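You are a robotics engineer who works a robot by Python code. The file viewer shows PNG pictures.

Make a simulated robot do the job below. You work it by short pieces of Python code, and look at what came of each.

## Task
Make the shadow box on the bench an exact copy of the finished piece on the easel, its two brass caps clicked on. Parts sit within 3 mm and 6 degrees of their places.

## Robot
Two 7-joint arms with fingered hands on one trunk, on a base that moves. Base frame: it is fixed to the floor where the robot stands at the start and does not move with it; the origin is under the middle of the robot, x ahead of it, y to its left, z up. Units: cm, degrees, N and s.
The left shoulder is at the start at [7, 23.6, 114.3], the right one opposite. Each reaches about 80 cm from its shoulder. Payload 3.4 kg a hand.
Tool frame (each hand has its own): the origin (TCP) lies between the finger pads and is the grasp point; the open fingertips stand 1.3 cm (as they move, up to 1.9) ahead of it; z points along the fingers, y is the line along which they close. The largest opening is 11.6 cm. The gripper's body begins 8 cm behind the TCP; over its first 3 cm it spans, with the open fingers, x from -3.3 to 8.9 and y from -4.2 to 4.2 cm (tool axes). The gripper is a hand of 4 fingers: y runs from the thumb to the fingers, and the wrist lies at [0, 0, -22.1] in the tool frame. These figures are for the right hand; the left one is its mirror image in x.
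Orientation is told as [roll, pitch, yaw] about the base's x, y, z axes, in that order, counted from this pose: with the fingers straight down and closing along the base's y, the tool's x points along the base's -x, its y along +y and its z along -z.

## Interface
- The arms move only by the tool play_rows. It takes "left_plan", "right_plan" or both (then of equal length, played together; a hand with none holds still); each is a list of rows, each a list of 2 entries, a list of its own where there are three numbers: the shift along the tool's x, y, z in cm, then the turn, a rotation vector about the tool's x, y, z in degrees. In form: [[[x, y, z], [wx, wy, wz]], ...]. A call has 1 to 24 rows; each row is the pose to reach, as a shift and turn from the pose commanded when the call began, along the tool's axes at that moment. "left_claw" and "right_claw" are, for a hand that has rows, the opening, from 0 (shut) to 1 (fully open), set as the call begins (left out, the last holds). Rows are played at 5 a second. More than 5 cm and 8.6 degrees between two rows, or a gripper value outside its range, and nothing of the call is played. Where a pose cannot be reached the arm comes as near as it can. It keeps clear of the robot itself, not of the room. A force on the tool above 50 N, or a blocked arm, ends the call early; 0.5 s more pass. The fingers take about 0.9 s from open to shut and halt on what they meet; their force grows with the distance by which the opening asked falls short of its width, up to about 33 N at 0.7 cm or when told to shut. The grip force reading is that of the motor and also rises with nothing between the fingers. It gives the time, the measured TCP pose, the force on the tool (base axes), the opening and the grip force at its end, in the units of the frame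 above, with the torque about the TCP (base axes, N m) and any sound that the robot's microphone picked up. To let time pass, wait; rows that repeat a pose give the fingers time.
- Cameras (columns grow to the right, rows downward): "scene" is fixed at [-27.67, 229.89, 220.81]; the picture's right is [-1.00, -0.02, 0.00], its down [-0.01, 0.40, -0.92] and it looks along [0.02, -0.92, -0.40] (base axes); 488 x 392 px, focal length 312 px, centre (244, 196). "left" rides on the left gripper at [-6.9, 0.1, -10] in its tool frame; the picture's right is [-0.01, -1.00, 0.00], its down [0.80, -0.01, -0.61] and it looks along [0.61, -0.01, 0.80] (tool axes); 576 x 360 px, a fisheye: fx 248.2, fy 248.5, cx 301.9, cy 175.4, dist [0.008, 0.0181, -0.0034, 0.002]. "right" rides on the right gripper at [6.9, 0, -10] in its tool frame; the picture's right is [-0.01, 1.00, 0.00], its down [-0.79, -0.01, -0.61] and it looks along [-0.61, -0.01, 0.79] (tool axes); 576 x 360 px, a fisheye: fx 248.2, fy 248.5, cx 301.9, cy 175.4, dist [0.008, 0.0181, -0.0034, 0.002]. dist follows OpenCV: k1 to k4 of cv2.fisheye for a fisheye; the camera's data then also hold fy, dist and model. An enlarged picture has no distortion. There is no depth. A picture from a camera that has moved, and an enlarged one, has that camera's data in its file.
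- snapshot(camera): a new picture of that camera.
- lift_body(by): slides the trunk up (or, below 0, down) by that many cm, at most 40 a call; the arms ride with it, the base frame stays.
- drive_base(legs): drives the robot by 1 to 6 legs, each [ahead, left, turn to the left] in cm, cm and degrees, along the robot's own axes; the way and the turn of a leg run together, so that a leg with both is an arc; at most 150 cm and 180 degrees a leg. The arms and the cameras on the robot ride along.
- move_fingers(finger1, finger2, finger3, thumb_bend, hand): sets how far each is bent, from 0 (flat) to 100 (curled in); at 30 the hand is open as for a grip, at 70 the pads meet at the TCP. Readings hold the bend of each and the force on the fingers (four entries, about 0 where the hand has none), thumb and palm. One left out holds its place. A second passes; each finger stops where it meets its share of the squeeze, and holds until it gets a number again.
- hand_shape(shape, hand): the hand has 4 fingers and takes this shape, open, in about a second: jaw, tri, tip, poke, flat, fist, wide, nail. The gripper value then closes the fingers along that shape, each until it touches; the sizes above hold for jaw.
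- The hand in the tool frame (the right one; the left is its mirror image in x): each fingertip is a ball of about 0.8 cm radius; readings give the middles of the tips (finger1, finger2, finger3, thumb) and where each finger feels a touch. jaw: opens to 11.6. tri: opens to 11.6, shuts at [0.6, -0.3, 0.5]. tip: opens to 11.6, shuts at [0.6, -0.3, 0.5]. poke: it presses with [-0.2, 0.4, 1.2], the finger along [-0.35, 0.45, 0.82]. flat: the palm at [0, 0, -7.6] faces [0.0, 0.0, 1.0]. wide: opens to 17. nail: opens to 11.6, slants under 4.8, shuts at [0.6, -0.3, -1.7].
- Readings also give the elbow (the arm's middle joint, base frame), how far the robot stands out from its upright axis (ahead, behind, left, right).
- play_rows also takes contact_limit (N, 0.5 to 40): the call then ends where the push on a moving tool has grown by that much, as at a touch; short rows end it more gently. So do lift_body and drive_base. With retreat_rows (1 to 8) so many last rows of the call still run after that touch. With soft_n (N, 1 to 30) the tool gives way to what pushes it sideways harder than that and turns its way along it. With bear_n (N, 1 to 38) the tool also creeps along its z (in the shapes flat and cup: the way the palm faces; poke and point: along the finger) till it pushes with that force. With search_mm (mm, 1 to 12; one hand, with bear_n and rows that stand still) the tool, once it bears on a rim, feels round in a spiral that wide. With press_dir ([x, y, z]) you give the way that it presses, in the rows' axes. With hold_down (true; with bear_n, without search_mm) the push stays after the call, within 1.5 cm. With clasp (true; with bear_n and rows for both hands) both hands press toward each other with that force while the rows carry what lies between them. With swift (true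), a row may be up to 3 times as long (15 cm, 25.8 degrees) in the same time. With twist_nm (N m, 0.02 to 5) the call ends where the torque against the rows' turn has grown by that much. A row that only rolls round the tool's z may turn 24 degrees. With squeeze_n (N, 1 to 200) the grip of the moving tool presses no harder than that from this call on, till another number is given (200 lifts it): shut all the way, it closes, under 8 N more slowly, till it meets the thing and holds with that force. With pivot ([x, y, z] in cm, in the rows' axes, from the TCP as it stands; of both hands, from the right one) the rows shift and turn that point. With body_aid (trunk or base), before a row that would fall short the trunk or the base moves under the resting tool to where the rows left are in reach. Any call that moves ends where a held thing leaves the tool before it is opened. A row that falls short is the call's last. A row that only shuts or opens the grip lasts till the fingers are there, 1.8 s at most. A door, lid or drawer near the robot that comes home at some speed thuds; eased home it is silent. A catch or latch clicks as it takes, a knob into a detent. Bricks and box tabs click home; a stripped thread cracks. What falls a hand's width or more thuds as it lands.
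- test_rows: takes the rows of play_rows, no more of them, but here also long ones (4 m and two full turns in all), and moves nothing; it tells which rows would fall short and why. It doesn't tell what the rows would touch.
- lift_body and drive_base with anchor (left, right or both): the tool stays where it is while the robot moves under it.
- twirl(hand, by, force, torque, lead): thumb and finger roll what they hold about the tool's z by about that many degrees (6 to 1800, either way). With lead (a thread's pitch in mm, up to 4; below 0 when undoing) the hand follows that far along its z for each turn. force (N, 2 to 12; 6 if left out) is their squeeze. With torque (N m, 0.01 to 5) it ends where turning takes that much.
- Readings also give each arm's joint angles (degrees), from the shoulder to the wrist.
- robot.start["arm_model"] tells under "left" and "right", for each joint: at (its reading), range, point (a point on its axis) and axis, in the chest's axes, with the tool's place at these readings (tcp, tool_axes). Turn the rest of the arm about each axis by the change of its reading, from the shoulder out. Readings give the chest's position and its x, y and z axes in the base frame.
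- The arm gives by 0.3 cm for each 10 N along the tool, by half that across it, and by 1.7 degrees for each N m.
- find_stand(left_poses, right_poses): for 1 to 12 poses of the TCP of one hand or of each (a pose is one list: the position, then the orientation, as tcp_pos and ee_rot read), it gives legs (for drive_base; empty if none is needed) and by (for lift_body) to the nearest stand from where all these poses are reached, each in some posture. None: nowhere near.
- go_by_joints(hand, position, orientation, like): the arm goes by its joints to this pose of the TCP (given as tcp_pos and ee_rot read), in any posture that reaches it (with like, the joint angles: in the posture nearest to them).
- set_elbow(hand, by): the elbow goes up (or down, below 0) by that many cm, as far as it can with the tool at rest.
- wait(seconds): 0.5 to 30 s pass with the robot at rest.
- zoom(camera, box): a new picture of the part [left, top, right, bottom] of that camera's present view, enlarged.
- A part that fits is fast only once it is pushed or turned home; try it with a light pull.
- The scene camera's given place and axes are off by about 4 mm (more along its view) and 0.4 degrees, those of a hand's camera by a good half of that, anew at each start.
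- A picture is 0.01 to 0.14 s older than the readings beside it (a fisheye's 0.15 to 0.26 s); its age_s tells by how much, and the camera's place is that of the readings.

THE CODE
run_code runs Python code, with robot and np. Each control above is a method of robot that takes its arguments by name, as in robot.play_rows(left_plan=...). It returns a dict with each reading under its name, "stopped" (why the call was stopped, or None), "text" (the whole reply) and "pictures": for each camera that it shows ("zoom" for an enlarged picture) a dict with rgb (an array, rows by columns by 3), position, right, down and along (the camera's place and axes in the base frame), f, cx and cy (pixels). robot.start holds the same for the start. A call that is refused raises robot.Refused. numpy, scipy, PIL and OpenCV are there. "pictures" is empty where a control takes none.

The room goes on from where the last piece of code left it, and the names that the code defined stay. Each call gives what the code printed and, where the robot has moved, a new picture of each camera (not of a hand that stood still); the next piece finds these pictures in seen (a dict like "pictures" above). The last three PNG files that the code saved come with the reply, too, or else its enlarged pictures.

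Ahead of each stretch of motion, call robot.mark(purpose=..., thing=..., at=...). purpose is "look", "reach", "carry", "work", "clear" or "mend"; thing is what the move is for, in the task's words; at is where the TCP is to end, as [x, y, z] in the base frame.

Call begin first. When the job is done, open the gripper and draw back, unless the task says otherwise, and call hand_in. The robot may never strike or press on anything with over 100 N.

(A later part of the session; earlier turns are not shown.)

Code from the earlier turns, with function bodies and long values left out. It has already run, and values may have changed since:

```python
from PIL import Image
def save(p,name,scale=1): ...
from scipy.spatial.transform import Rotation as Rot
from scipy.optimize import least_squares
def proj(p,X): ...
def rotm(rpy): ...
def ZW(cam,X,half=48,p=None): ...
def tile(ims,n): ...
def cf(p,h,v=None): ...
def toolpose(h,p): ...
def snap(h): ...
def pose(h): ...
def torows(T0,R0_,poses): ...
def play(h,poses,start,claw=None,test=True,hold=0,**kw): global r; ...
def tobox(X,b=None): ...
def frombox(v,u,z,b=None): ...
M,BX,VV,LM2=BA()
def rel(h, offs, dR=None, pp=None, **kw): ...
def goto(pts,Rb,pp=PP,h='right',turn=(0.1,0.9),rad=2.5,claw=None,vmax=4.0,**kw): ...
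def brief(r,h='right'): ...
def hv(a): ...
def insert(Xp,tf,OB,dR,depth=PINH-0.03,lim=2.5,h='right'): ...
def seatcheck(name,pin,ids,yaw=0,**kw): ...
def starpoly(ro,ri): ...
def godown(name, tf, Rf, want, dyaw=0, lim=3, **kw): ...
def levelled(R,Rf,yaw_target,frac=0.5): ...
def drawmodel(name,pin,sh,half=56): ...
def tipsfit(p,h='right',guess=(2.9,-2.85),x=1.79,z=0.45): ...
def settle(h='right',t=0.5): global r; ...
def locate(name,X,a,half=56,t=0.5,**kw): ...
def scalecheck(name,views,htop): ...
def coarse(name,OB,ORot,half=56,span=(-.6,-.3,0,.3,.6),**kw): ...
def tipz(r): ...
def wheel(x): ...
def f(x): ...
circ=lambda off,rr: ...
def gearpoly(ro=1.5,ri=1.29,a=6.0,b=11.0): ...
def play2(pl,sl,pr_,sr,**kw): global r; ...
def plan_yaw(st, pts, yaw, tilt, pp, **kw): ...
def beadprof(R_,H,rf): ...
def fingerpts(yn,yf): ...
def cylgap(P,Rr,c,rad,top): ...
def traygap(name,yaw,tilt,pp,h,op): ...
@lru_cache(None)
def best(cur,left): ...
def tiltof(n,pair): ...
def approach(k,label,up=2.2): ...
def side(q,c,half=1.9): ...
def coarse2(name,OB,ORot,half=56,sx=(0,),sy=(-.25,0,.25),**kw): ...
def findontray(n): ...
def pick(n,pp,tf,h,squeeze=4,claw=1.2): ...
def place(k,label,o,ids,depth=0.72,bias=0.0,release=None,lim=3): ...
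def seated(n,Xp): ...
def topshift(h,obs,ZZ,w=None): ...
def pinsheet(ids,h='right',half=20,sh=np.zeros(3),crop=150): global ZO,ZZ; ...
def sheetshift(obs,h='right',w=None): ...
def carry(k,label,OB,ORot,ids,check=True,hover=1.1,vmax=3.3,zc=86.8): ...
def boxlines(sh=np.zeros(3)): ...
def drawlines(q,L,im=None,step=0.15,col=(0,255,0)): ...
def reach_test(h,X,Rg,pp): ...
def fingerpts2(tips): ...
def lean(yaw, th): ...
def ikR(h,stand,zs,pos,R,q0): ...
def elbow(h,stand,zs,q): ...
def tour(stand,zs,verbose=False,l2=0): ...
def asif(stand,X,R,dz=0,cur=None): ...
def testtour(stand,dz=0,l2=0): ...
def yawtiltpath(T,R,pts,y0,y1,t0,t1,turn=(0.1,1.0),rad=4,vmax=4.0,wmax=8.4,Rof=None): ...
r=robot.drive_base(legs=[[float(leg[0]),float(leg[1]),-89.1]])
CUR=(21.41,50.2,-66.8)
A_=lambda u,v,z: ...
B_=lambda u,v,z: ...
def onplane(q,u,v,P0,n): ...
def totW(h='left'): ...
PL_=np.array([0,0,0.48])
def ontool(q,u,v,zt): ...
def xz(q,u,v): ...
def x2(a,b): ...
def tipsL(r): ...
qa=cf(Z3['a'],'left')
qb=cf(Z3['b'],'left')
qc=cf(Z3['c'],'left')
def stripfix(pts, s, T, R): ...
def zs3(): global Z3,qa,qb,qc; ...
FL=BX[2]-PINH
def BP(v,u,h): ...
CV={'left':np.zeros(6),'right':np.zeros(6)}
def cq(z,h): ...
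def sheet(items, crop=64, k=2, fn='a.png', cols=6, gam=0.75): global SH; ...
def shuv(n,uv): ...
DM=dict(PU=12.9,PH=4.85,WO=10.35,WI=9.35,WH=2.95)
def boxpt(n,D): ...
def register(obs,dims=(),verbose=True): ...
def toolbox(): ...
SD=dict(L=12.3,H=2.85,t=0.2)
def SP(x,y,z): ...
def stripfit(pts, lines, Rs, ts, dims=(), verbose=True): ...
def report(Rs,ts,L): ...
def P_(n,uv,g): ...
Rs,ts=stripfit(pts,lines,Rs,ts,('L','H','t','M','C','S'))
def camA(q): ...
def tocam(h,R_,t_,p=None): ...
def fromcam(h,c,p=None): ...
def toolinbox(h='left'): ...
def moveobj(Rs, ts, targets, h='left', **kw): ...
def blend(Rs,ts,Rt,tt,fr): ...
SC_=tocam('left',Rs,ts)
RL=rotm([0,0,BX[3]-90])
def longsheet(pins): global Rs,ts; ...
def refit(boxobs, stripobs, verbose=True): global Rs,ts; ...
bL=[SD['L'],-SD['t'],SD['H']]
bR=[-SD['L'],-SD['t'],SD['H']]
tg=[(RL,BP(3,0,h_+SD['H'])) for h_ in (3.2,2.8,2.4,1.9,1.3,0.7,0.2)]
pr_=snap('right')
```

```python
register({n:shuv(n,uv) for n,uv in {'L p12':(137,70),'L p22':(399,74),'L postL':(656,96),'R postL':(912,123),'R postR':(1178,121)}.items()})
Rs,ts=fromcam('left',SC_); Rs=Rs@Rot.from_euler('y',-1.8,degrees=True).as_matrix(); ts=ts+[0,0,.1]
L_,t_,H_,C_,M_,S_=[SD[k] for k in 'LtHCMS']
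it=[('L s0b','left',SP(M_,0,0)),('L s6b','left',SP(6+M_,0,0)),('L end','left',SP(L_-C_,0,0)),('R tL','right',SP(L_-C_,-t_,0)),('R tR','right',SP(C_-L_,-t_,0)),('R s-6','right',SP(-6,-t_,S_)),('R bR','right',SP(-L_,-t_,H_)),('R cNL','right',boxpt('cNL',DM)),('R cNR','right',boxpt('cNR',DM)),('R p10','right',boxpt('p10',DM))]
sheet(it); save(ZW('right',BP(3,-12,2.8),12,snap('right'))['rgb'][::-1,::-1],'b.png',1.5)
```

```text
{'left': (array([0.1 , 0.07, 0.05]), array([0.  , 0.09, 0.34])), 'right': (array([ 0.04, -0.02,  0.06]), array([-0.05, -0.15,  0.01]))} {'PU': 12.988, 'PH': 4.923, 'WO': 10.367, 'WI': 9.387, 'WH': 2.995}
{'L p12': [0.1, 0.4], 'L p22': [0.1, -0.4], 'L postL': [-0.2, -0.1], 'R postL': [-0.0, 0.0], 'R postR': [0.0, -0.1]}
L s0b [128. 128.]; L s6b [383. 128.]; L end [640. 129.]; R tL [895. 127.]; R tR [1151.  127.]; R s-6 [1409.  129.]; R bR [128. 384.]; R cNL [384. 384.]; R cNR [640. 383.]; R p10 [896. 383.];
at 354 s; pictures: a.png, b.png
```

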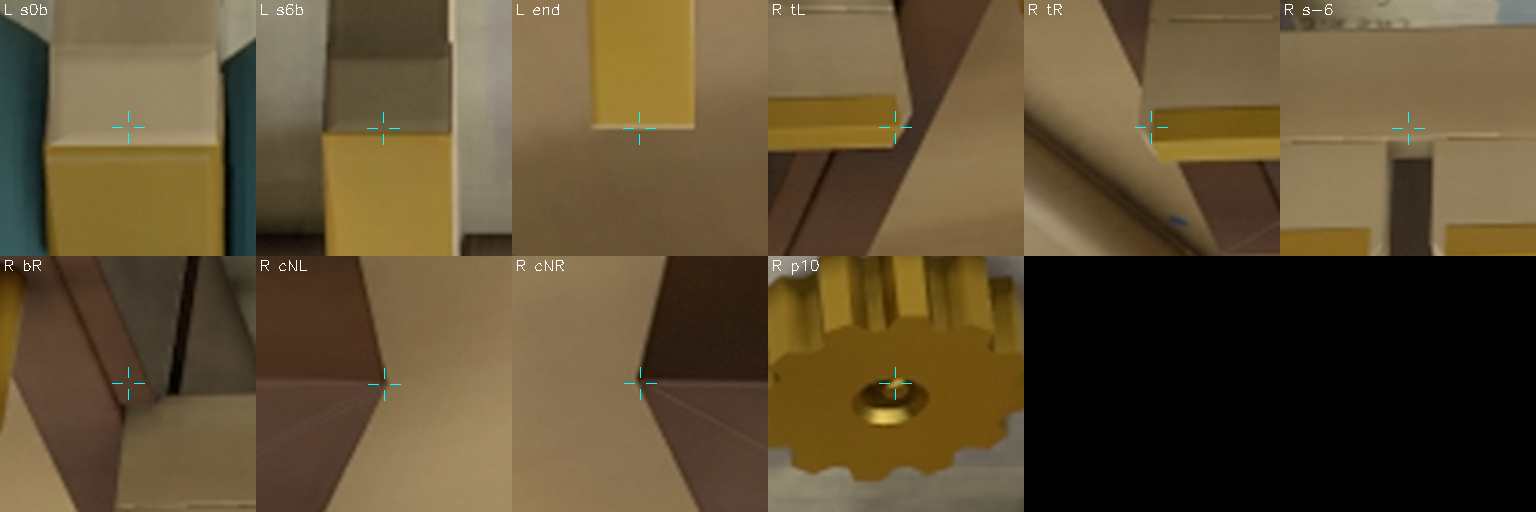

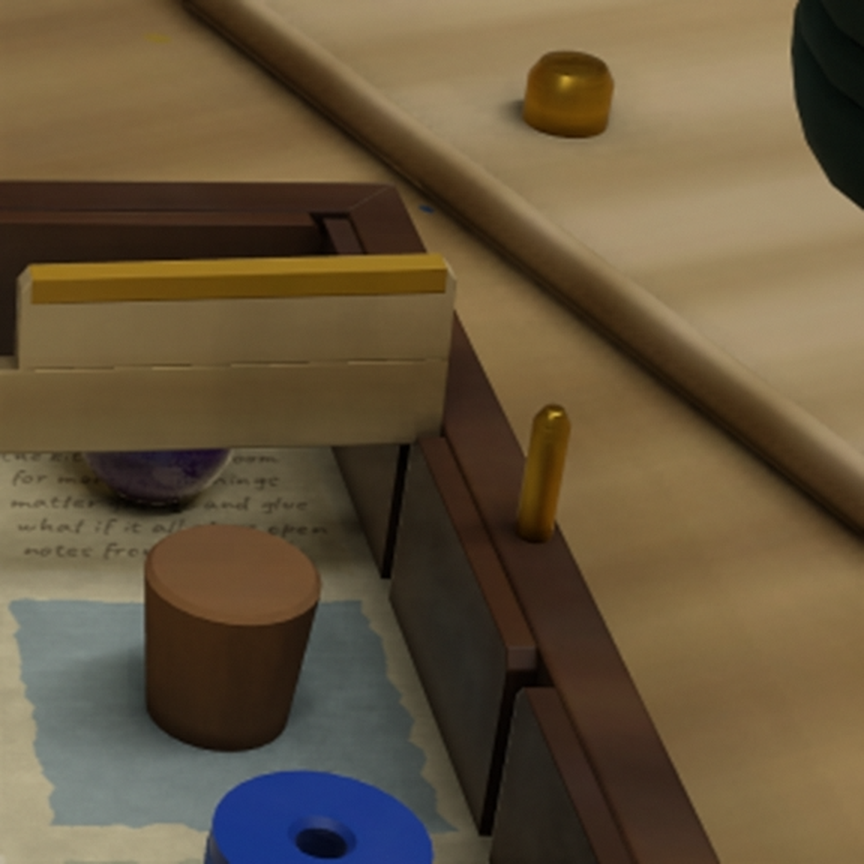

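```python
def topcorners(n,a,b,x): return [P_(n,a,lambda D:[x,D['t'],0]),P_(n,b,lambda D:[x,-D['t'],0])]
pts=topcorners('L s0b',(46,146),(224,146),M_)+topcorners('L s6b',(323,134),(453,134),6+M_)+topcorners('L end',(591,126),(695,126),L_-C_)
pts+=[P_('R tL',(897,122),lambda D:[L_-C_,-t_,0]),P_('R tR',(1153,141),lambda D:[C_-L_,-t_,0]),P_('R s-6',(1411,139),lambda D:[-6,-t_,S_])]
lines=[P_('L s6b',(462,200),lambda D:[0,-t_,H_]),P_('R bR',(220,395),lambda D:[0,-t_,H_]),P_('R s-6',(1400,30),lambda D:[0,-t_,H_])]
Rs,ts=stripfit(pts,lines,Rs,ts); report(Rs,ts,L_); SC_=tocam('left',Rs,ts)
r=robot.wait(seconds=0.5); print(r['left_mean force'],r['left_torque'])
```

```text
res [-0.1  0.5 -0.5  0.   0.3  0.7 -0.1  0.6  0.7 -0.7  0.2 -0.6 -0.1  1.  -0.8  0.1 -1.1 -0.3  0.5  0.3 -1.2] {'L': 12.309, 'H': 2.867, 't': 0.209, 'M': 0.401, 'C': 0.161, 'S': 1.472}
+end bottom [ 2.96 12.19  1.72] top [ 2.95 12.31  4.58]
-end bottom [  2.94 -12.41   2.72] top [  2.93 -12.29   5.59]
[1.89, 3.89, 1.19] [-0.07, 0.03, 0.04]
at 354 s; pictures: scene
```

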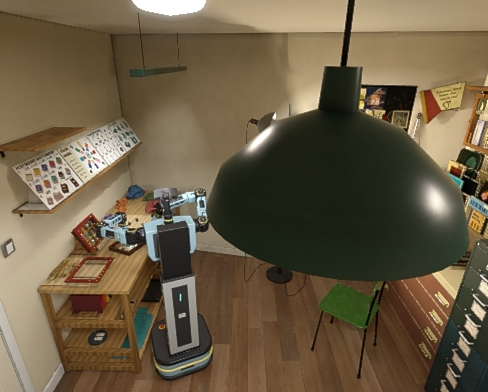

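```python
robot.mark(purpose='mend',thing='first long divider',at=[float(x) for x in BP(3,3,2.9)])
Rt=Rot.from_rotvec(Rot.from_matrix(RL@Rs.T).as_rotvec()*0.8).as_matrix()@Rs
tt=BP(3,0.07,1.85+H_)
moveobj(Rs,ts,[(Rs,ts+frombox(0,0.17,0)-frombox(0,0,0)),(Rt,tt),(Rt,tt)]); brief(r,'left'); settle('left'); print(r['left_mean force'],r['left_torque'])
Rs,ts=fromcam('left',SC_)
def seatsheet(pins):
    sheet([('L '+n,'left',boxpt(n,DM)) for n in pins]+[('R postL','right',boxpt('postL',DM)),('R postR','right',boxpt('postR',DM)),('R tL','right',SP(L_-C_,-t_,0)),('R tR','right',SP(C_-L_,-t_,0)),('L end','left',SP(L_-C_,0,0)),('L s0b','left',SP(M_,0,0))])
seatsheet(['p12','p22','postL'])
```

```text
t 354.9 ok  F [-0.2, 2.5, 0.7] w 0.08 tips [-1.94, 0.77, 0.46] [-1.88, -0.69, 0.34] bend [70.0, 70.0, 70.0, 71.0] ff [10.9, 8.7, 8.5, 0.1, 11.4] q7 -107.3
[0.49, 1.17, -0.02] [0.01, 0.01, 0.01]
L p12 [129. 129.]; L p22 [384. 129.]; L postL [640. 128.]; R postL [897. 128.]; R postR [1152.  128.]; R tL [1408.  128.]; R tR [127. 384.]; L end [385. 384.]; L s0b [640. 384.];
at 355 s; pictures: scene, a.png
```

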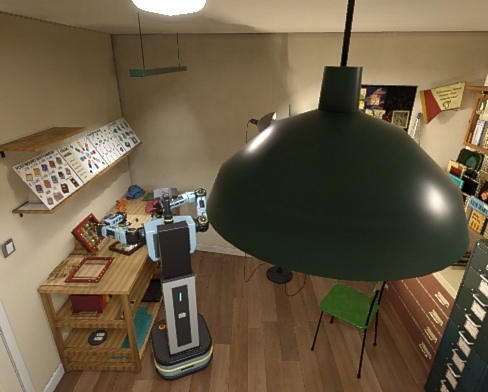

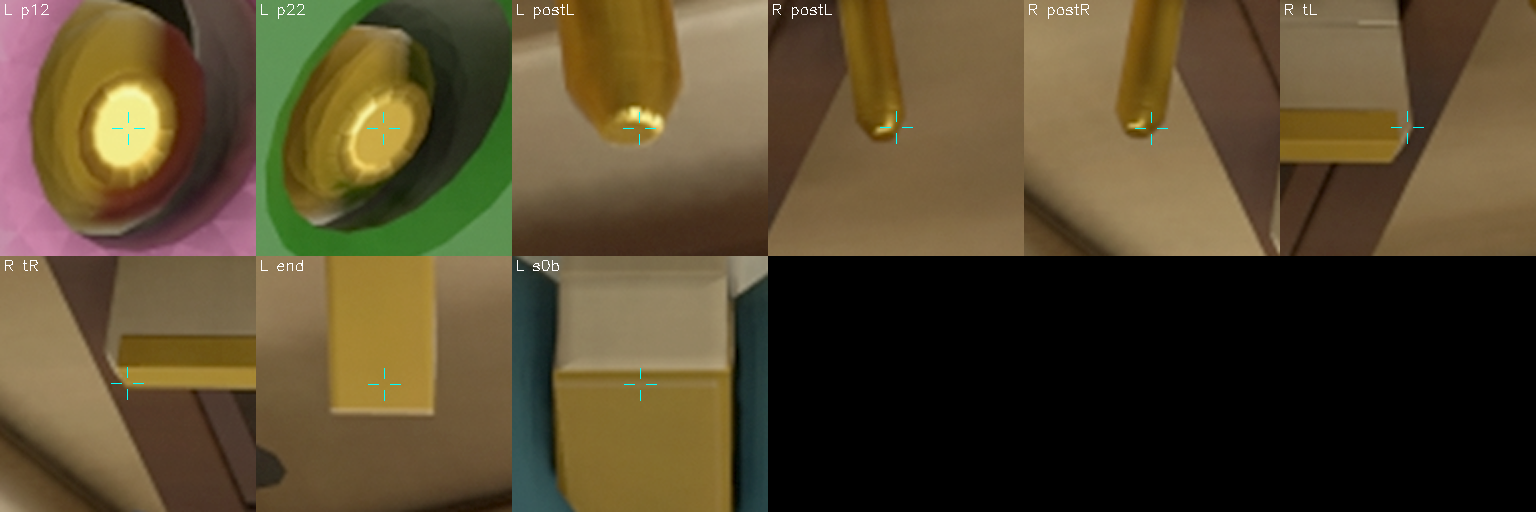

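```python
register({n:shuv(n,uv) for n,uv in {'L p12':(127,131),'L p22':(385,130),'L postL':(634,128),'R postL':(884,131),'R postR':(1139,128)}.items()},verbose=False)
pts=topcorners('L s0b',(553,371),(730,371),M_)+topcorners('L end',(329,410),(434,411),L_-C_)+[P_('R tL',(1397,140),lambda D:[L_-C_,-t_,0]),P_('R tR',(117,367),lambda D:[C_-L_,-t_,0])]
Rs,ts=stripfit(pts,[],Rs,ts); report(Rs,ts,L_); SC_=tocam('left',Rs,ts)
b=tobox(ts+Rs@[0,0,H_])-[0,0,FL]; print(b)
robot.mark(purpose='carry',thing='first long divider',at=[float(x) for x in BP(3,3,2.9)])
moveobj(Rs,ts,[(RL,BP(3,0.04,h_+H_)) for h_ in np.linspace(b[2],0.2,5)[1:]],contact_limit=3); brief(r,'left'); settle('left'); print(r['left_mean force'],r['left_torque'])
Rs,ts=fromcam('left',SC_); seatsheet(['p12','p22','postL'])
```

```text
res [-0.1  0.5 -0.3  0.4  0.7 -0.3 -0.  -0.3 -1.   0.6 -1.  -0.8] {'L': 12.309, 'H': 2.867, 't': 0.209, 'M': 0.401, 'C': 0.161, 'S': 1.472}
+end bottom [ 3.06 12.2   1.93] top [ 3.08 12.19  4.8 ]
-end bottom [  3.   -12.41   1.81] top [  3.02 -12.43   4.68]
[ 3.03 -0.11  1.87]
t 357.2 STOP stopped in row 4 (left hand): the force on the tool changed by as much as was asked; the c F [-0.6, -1.4, -0.1] w 0.11 tips [-1.94, 0.77, 0.46] [-1.88, -0.69, 0.34] bend [70.0, 71.0, 70.0, 71.0] ff [10.9, 9.0, 8.7, 0.0, 11.0] q7 -106.7
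[-1.04, -2.64, 0.25] [-0.05, 0.01, 0.04]
L p12 [129. 128.]; L p22 [383. 128.]; L postL [639. 128.]; R postL [895. 129.]; R postR [1152.  127.]; R tL [1408.  127.]; R tR [129. 385.]; L end [384. 384.]; L s0b [641. 383.];
at 358 s; pictures: scene, left, a.png
```

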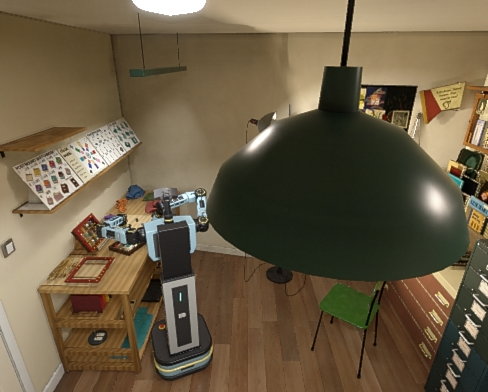

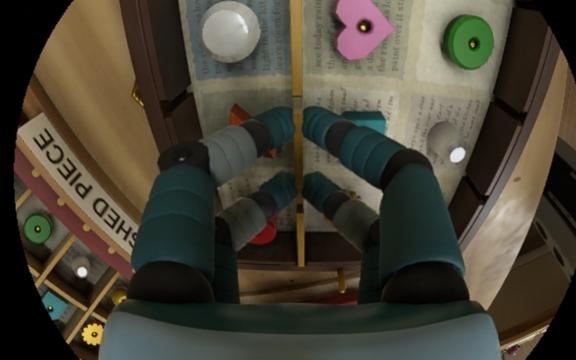

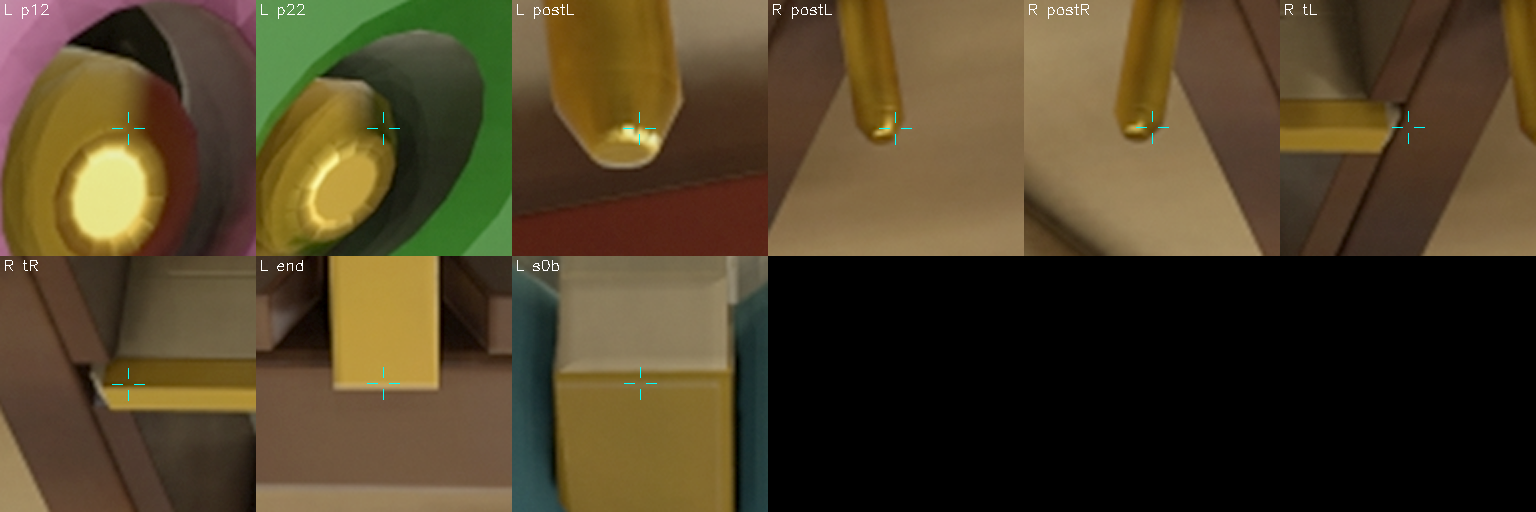

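```python
robot.mark(purpose='clear',thing='first long divider',at=[float(x) for x in pose('left')[0]])
rel('left',[[0,0,0]]*2,claw=1.15/11.6,squeeze_n=10); brief(r,'left'); settle('left'); tipsL(r)
Rs,ts=RL,BP(3,0,H_); seatsheet(['p12','p22','postL'])
```

```text
t 359.0 ok  F [-0.1, 0.6, -0.3] w 1.11 tips [-1.91, 1.24, 0.36] [-1.89, -1.25, 0.56] bend [67.0, 67.0, 67.0, 67.0] ff [0.1, 0.0, 0.0, 0.1, 0.0] q7 -106.8
   tips [[-1.91, 1.24, 0.36], [1.87, 1.36, 0.4], [1.9, -1.36, 0.4], [-1.89, -1.25, 0.56]] ff [0.0, 0.0, 0.0, 0.0, 0.0] F [0.3, 0.8, 0.8]
L p12 [128. 128.]; L p22 [384. 127.]; L postL [639. 128.]; R postL [896. 127.]; R postR [1152.  128.]; R tL [1407.  129.]; R tR [128. 384.]; L end [383. 385.]; L s0b [639. 384.];
at 360 s; pictures: scene, left, a.png
```

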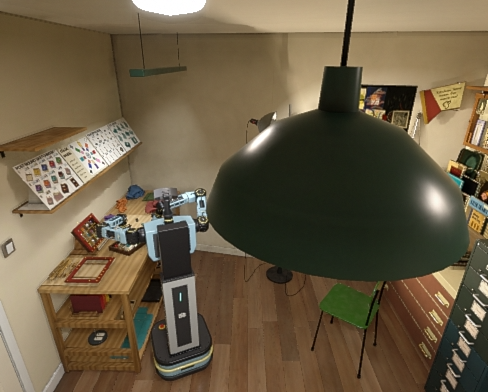

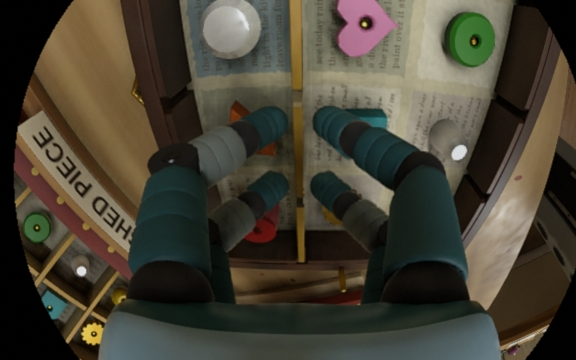

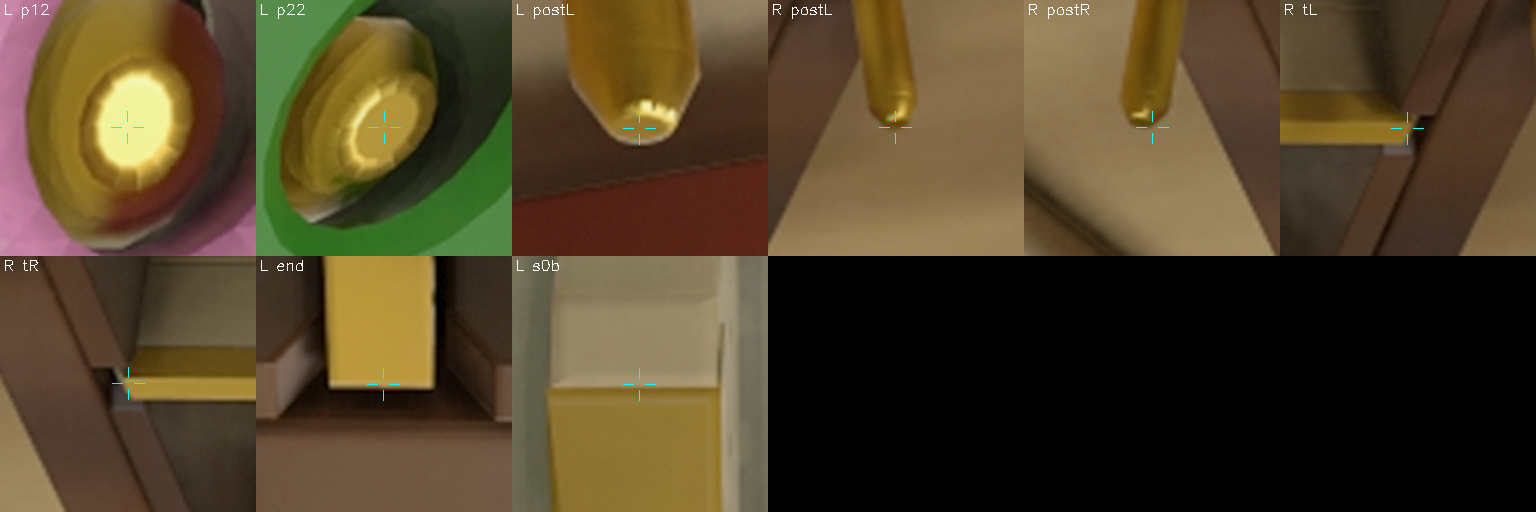

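```python
st=pose('left')
for th_ in (0,2,4,6):
    Rg=lean(-90.1,th_); G=np.array([104.45,48.27,83.25])
    ps=[(np.array([80,38,91.]),lean(-100,0)),(G+[0,0,3]-Rg@PL_,Rg),(G-Rg@PL_,Rg)]
    print(th_,robot.test_rows(left_plan=torows(*st,ps))['text'].split('left fingertips')[0])
    q,e=ikR('left',CUR,114.1,ps[-1][0],Rg,np.array([85,85,-95,45,-85,80,-150.])); print(q.round(),e)
print(r['left_joint angles'],r['chest position'])
```

```text
0 left hand would fall short: row 2, 3 (row 2: joint 7 at its end (1 is at the shoulder); short by 1.0 cm and 0.0 degrees; no clear posture reaches the last pose from here; it does with the base 7.1 cm ahead and 7.1 to the left; it does with the tool turned by [0.0, -15.0, 0.0] degrees about the base axes; with body_aid the robot looks for a place from which the rows are in reach)

[  73.   67.  -90.   11.  -77.   79. -170.] 0.9771765729644519
2 left hand would fall short: row 3 (row 3: the arm is stretched; short by 1.9 cm and 0.0 degrees; the last pose is in reach with the trunk moved by -5.0 cm; with body_aid the robot looks for a place from which the rows are in reach)

[  73.   67.  -90.   12.  -77.   78. -170.] 0.4540288558297623
4 every row is in reach

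[  74.   70.  -92.   19.  -76.   75. -166.] 0.008041177424544937
6 every row is in reach

[  76.   77.  -95.   31.  -77.   72. -160.] 0.0016375387856010053
[84.9, 48.1, -96.5, 77.8, -92.6, 79.7, -106.8] [21.62, 50.0, 114.1]
at 360 s; pictures: scene
```

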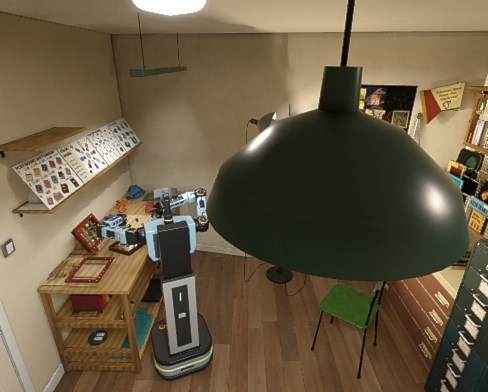

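```python
G=np.array([104.5,48.27,83.3]); Rg=lean(-90.1,6)
robot.mark(purpose='reach',thing='second long divider',at=[float(x) for x in G-Rg@PL_])
T,R=pose('left'); P0_=T+R@PL_
goto([P0_+[0,0,5.5],[83,38,89.5],G+[0,0,5.5],G+[0,0,2.2]],Rg,pp=PL_,h='left',turn=(0.1,0.8),rad=3.5); brief(r,'left'); p=settle('left'); zs3()
```

```text
t 364.3 ok  F [-0.7, -0.7, -0.7] w 1.12 tips [-1.91, 1.24, 0.36] [-1.87, -1.39, 0.53] bend [67.0, 66.0, 66.0, 67.0] ff [0.0, 0.0, 0.0, 0.0, 0.0] q7 -157.5
at 365 s; pictures: scene, left, a.png
```

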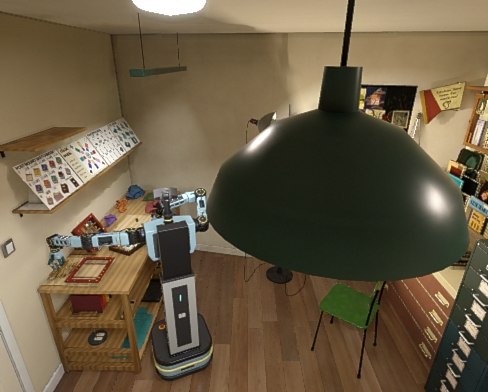

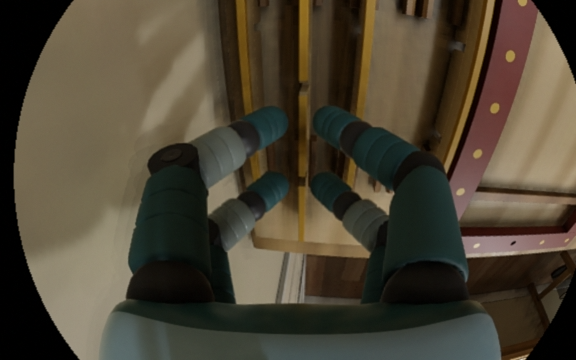

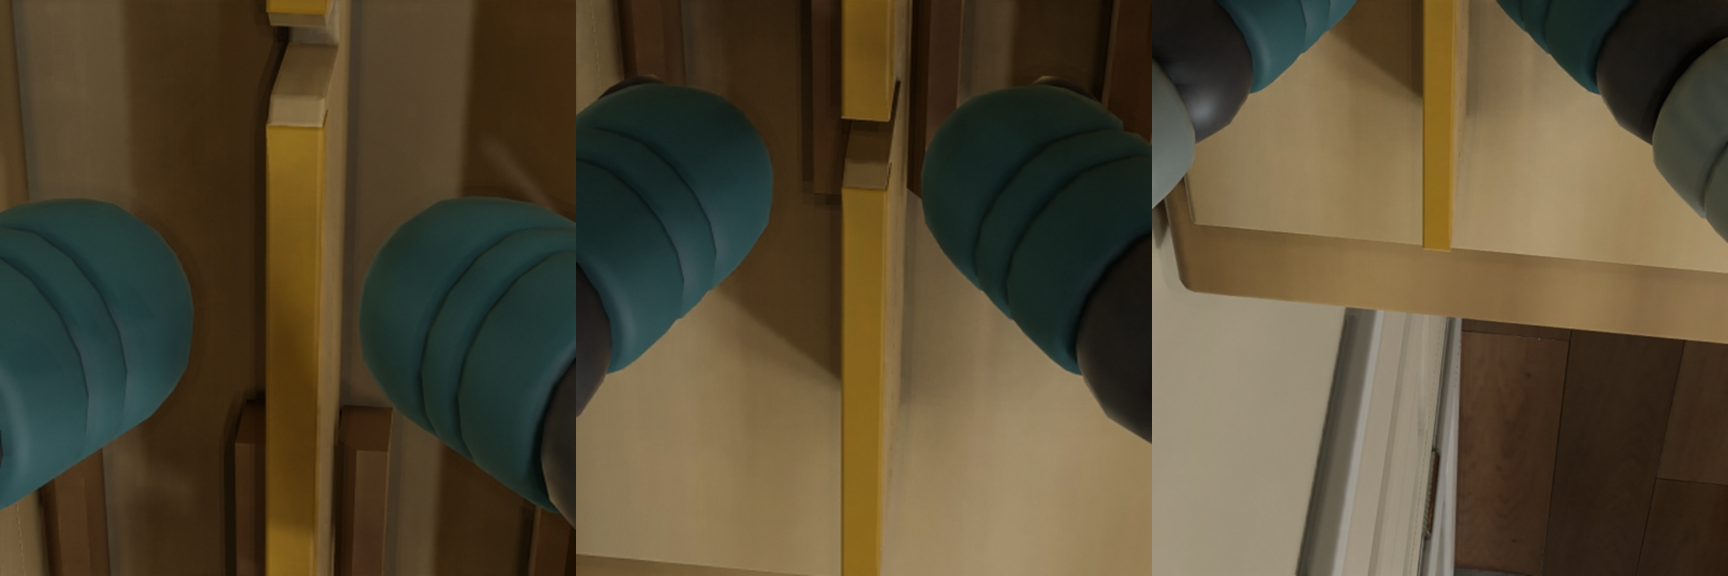

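```python
T,R=toolpose('left',p)
P=stripfix([(qa,298,13),(qa,295.5,126),(qb,863.5-576,120),(qb,863-576,189),(qc,1436.5-1152,248)],[-.4,.4,5.6,6.4,12.15],T,R); print(P)
k_,y0=np.polyfit(P[:,0],P[:,1],1); x0=P[:4,0].mean(); print(np.degrees(k_),y0,x0)
d=R@np.array([x0,y0-0.02,P[0,2]+0.02])
rel('left',[d*[.8,.8,.35],d*[1,1,.7],d],dR=R[:,2]*np.degrees(k_),contact_limit=4); brief(r,'left'); p=settle('left'); tipsL(r); zs3()
```

```text
[[-3.42 -0.17  2.41]
 [-2.62 -0.16  2.41]
 [ 2.6  -0.14  2.41]
 [ 3.4  -0.14  2.41]
 [ 9.13 -0.15  2.41]]
0.1336410265788724 -0.15797978928990764 -0.010090386457035638
t 366.2 ok  F [0.9, 0.4, 0.1] w 1.12 tips [-1.91, 1.24, 0.36] [-1.87, -1.29, 0.49] bend [67.0, 66.0, 66.0, 67.0] ff [0.0, 0.0, 0.0, 0.1, 0.3] q7 -158.8
   tips [[-1.91, 1.24, 0.36], [1.87, 1.36, 0.4], [1.9, -1.36, 0.4], [-1.87, -1.29, 0.49]] ff [0.0, 0.1, 0.0, 0.0, 0.3] F [0.1, 0.3, 0.0]
at 367 s; pictures: scene, left, a.png
```

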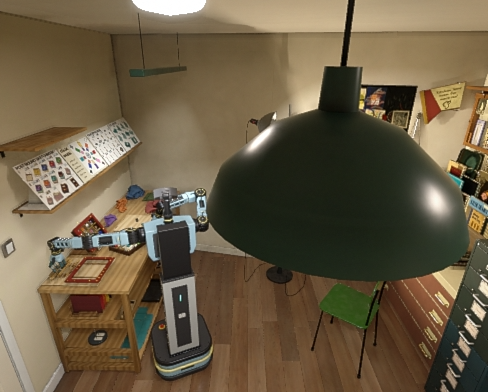

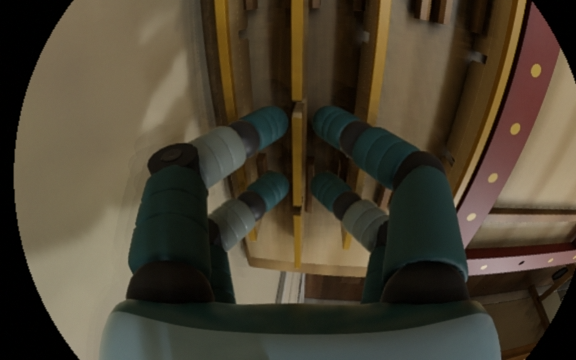

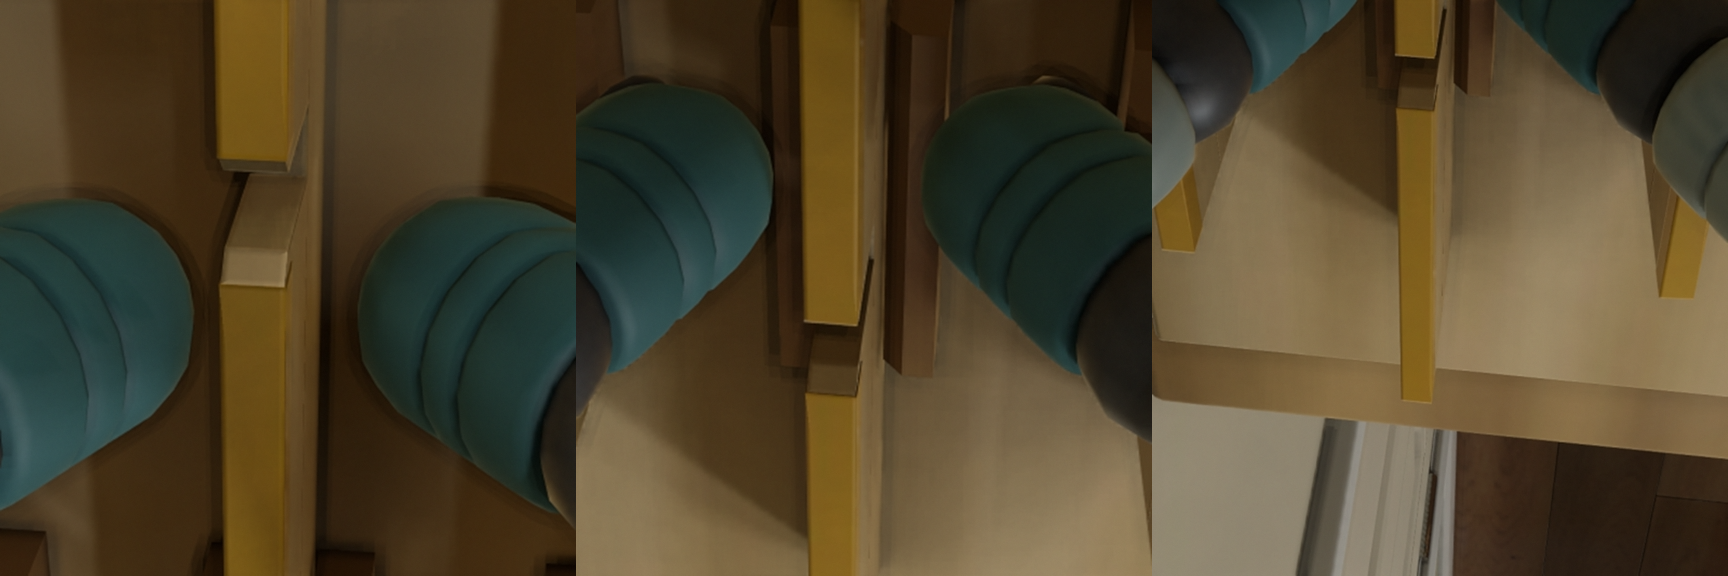

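```python
rel('left',[[0,0,0]]*2,claw=0.0,squeeze_n=10); brief(r,'left'); tipsL(r)
ff=r['left_finger forces']
SB=np.array([-2.8,0.0,2.85]); Rp=rotm([0,0,BX[3]-90+1.3]); Xh=frombox(-3.1,-0.1,84.7)
if min(ff[0],ff[1],ff[2],ff[4])>4:
    robot.mark(purpose='carry',thing='second long divider',at=[float(x) for x in frombox(-3,0,80.95)-Rp@SB])
    rel('left',[[-.03,0,.5],[-.06,0,1.1],[-.1,0,1.8]],contact_limit=10); brief(r,'left'); tipsL(r)
    if not r['stopped']:
        T,R=pose('left'); X0=T+R@SB
        goto([np.r_[X0[:2],87.5],[80,39,87.5],frombox(-3,4,87.4),Xh],Rp,pp=SB,h='left',turn=(0.15,0.85),rad=5,vmax=3.6); brief(r,'left'); p=settle('left'); tipsL(r); zs3(); Image.open('a.png').save('b.png')
        Tb,Rb,_,_=toolinbox(); Rs=Rb@Rot.from_euler('z',-0.7,degrees=True).as_matrix(); ts=Tb+Rb@[-2.8,0.08,0]
        it=[('L '+n,'left',boxpt(n,DM)) for n in ('p12','p22','p11','p10','p01','postL')]+[('R postL','right',boxpt('postL',DM)),('R postR','right',boxpt('postR',DM)),('R cNL','right',boxpt('cNL',DM)),('R cNR','right',boxpt('cNR',DM)),('R bL','right',SP(L_,-t_,H_)),('R bR','right',SP(-L_,-t_,H_)),('R tL','right',SP(L_-C_,-t_,0)),('R tR','right',SP(C_-L_,-t_,0)),('L s0b','left',SP(M_,0,0)),('L s6b','left',SP(6+M_,0,0)),('L end','left',SP(L_-C_,0,0)),('L top','left',SP(-4,0,0))]
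        sheet(it)
```

```text
t 367.9 ok  F [-0.7, 0.1, -0.1] w 0.01 tips [-1.89, 0.92, 0.49] [-1.97, -0.58, 0.57] bend [70.0, 70.0, 71.0, 70.0] ff [8.8, 8.3, 7.3, 0.1, 10.3] q7 -158.8
   tips [[-1.89, 0.92, 0.49], [1.86, 0.89, 0.38], [1.88, -0.66, 0.29], [-1.97, -0.58, 0.57]] ff [8.8, 8.3, 7.3, 0.1, 10.3] F [-0.7, 0.1, -0.1]
t 369.2 ok  F [-1.1, -0.4, -0.3] w 0.01 tips [-1.89, 0.92, 0.49] [-1.97, -0.58, 0.57] bend [70.0, 70.0, 71.0, 70.0] ff [9.9, 8.5, 8.3, 0.1, 10.1] q7 -157.4
   tips [[-1.89, 0.92, 0.49], [1.87, 0.8, 0.39], [1.88, -0.66, 0.29], [-1.97, -0.58, 0.57]] ff [9.9, 8.5, 8.3, 0.1, 10.1] F [-1.1, -0.4, -0.3]
t 374.5 ok  F [-1.1, -0.2, -0.3] w 0.01 tips [-1.89, 0.79, 0.39] [-1.86, -0.63, 0.36] bend [70.0, 70.0, 71.0, 70.0] ff [9.8, 8.4, 8.5, 0.0, 9.9] q7 -92.5
   tips [[-1.89, 0.79, 0.39], [1.87, 0.8, 0.39], [1.88, -0.66, 0.29], [-1.86, -0.63, 0.36]] ff [9.8, 8.5, 8.5, 0.0, 9.9] F [0.1, 0.5, 0.6]
L p12 [128. 129.]; L p22 [384. 129.]; L p11 [641. 129.]; L p10 [896. 129.]; L p01 [1152.  128.]; L postL [1408.  129.]; R postL [127. 383.]; R postR [384. 384.]; R cNL [640. 383.]; R cNR [895. 384.]; R bL [1152.  385.]; R bR [1409.  384.]; R tL [127. 641.]; R tR [385. 639.]; L s0b [640. 640.]; L s6b [895. 640.]; L end [1151.  641.]; L top [1408.  641.];
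at 375 s; pictures: scene, left, b.png, a.png
```

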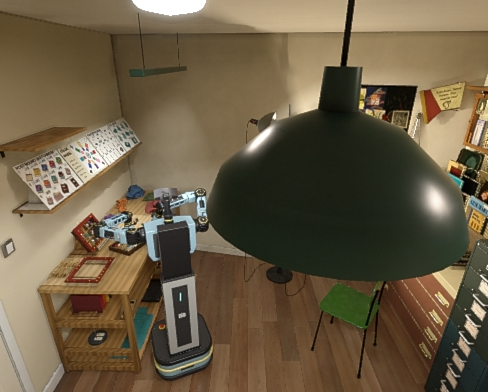

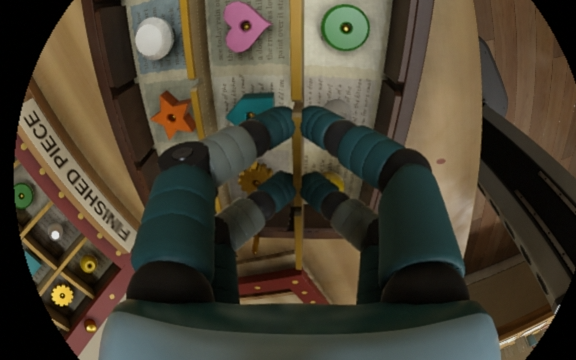

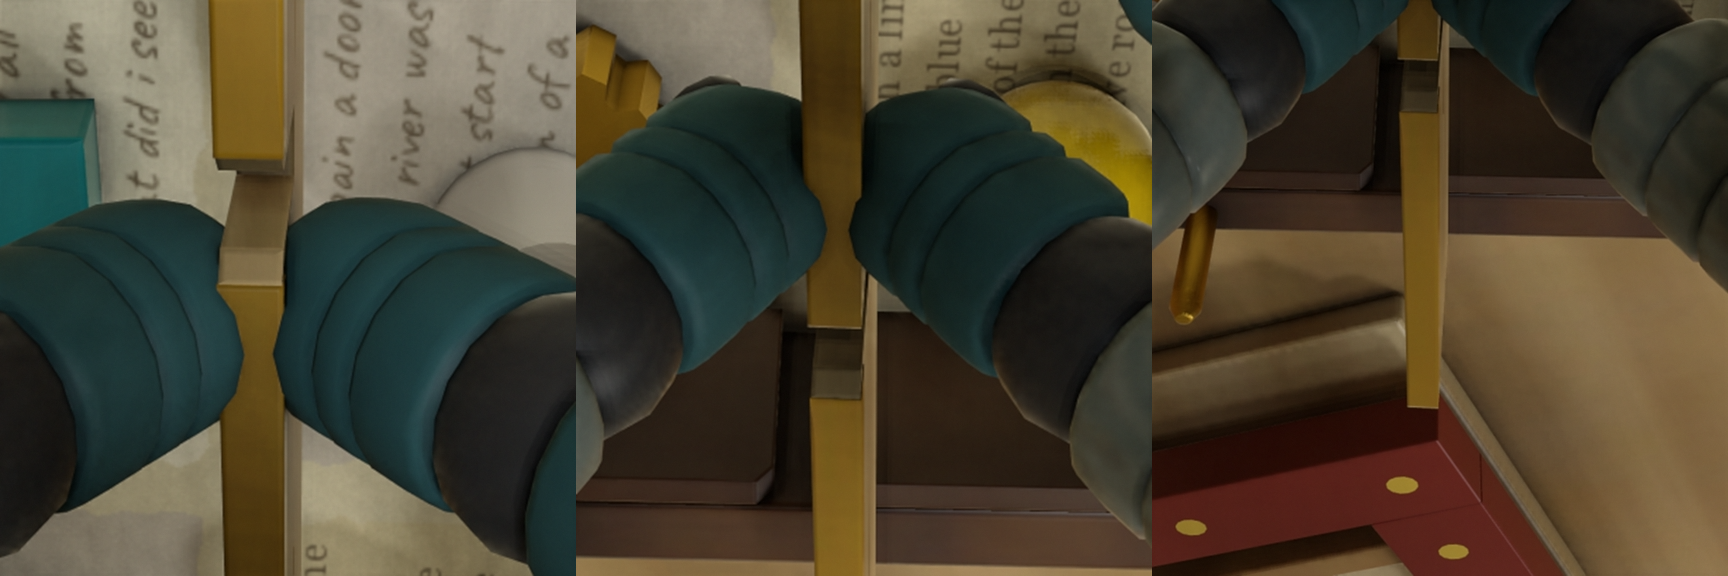

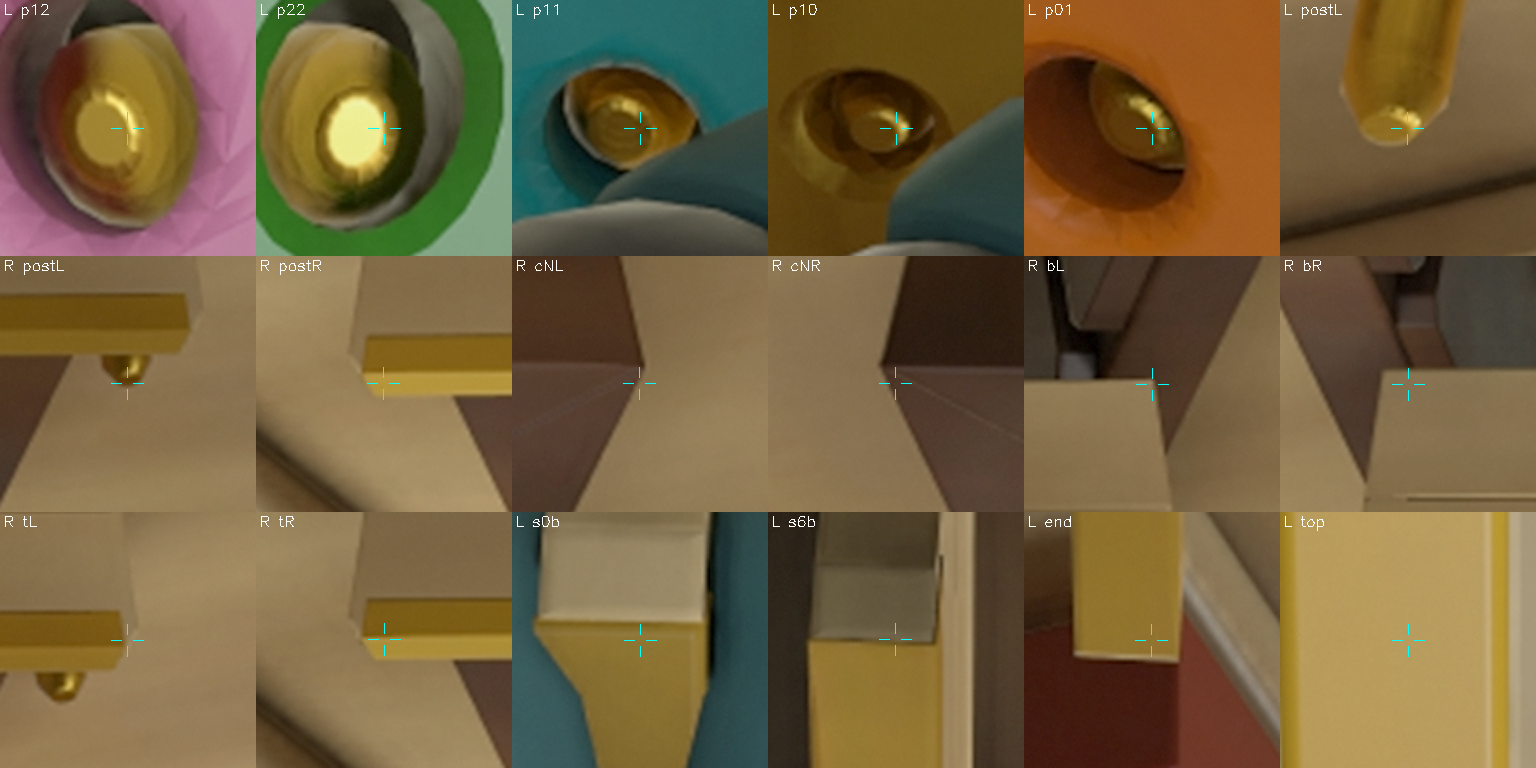

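```python
register({n:shuv(n,uv) for n,uv in {'L p12':(105,131),'L p22':(357,133),'L p11':(616,127),'L p10':(872,130),'L p01':(1133,120),'L postL':(1388,127),'R postL':(127,371),'R cNL':(644,366),'R cNR':(881,365)}.items()})
pts=topcorners('L s0b',(534,621),(708,623),M_)+topcorners('L s6b',(808,640),(939,643),6+M_)+topcorners('L end',(1073,653),(1179,658),L_-C_)
pts+=[P_('R tL',(123,645),lambda D:[L_-C_,-t_,0]),P_('R tR',(361,634),lambda D:[C_-L_,-t_,0]),P_('R bL',(1154,380),lambda D:[L_,-t_,H_]),P_('R bR',(1384,370),lambda D:[-L_,-t_,H_])]
lines=[P_('L s6b',(973,640),lambda D:[0,-t_,H_]),P_('L top',(1282,640),lambda D:[0,t_,0]),P_('L top',(1508,640),lambda D:[0,-t_,0])]
Rs,ts=stripfit(pts,lines,Rs,ts); report(Rs,ts,L_); SC_=tocam('left',Rs,ts)
moveobj(Rs,ts,blend(Rs,ts,RL,BP(-3,0,3.25+H_),[(.6,.3),(1,.7),(1,1)]),contact_limit=3); brief(r,'left'); settle('left')
Rs,ts=fromcam('left',SC_)
sheet([('L '+n,'left',boxpt(n,DM)) for n in ('p12','p22','p11','p10','p01','postL')]+[('R postL','right',boxpt('postL',DM)),('R postR','right',boxpt('postR',DM)),('R cNL','right',boxpt('cNL',DM)),('R cNR','right',boxpt('cNR',DM)),('R bL','right',SP(L_,-t_,H_)),('R bR','right',SP(-L_,-t_,H_))])
```

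```text
{'left': (array([ 0.12,  0.08, -0.09]), array([0.11, 0.1 , 0.32])), 'right': (array([-0.04,  0.11, -0.  ]), array([ 0.02, -0.12,  0.18]))} {'PU': 12.988, 'PH': 4.923, 'WO': 10.367, 'WI': 9.387, 'WH': 2.995}
{'L p12': [-0.1, -0.4], 'L p22': [-0.2, 0.2], 'L p11': [0.9, -0.1], 'L p10': [1.0, -0.7], 'L p01': [-0.5, 1.0], 'L postL': [-1.0, -0.1], 'R postL': [0.3, 0.1], 'R cNL': [-0.3, 0.0], 'R cNR': [0.0, -0.1]}
res [ 0.  -0.3 -0.3  0.1  0.2  1.1 -0.7  1.6  0.9  0.6 -0.2  0.4 -0.7 -2.  -0.3 -0.7 -1.9 -2.2 -1.4 -1.1  1.   0.7 -0.1] {'L': 12.309, 'H': 2.867, 't': 0.209, 'M': 0.401, 'C': 0.161, 'S': 1.472}
+end bottom [-3.76 12.41  3.87] top [-3.63 12.41  6.74]
-end bottom [ -2.98 -12.2    3.89] top [ -2.86 -12.19   6.75]
t 376.2 ok  F [0.2, -0.7, -0.4] w 0.01 tips [-1.89, 0.79, 0.39] [-1.86, -0.63, 0.36] bend [70.0, 70.0, 71.0, 70.0] ff [9.8, 8.5, 8.5, 0.0, 9.9] q7 -92.5
L p12 [127. 129.]; L p22 [384. 128.]; L p11 [640. 129.]; L p10 [895. 128.]; L p01 [1152.  128.]; L postL [1407.  128.]; R postL [128. 384.]; R postR [385. 384.]; R cNL [640. 383.]; R cNR [895. 383.]; R bL [1151.  384.]; R bR [1409.  383.];
at 377 s; pictures: scene, left, a.png
```

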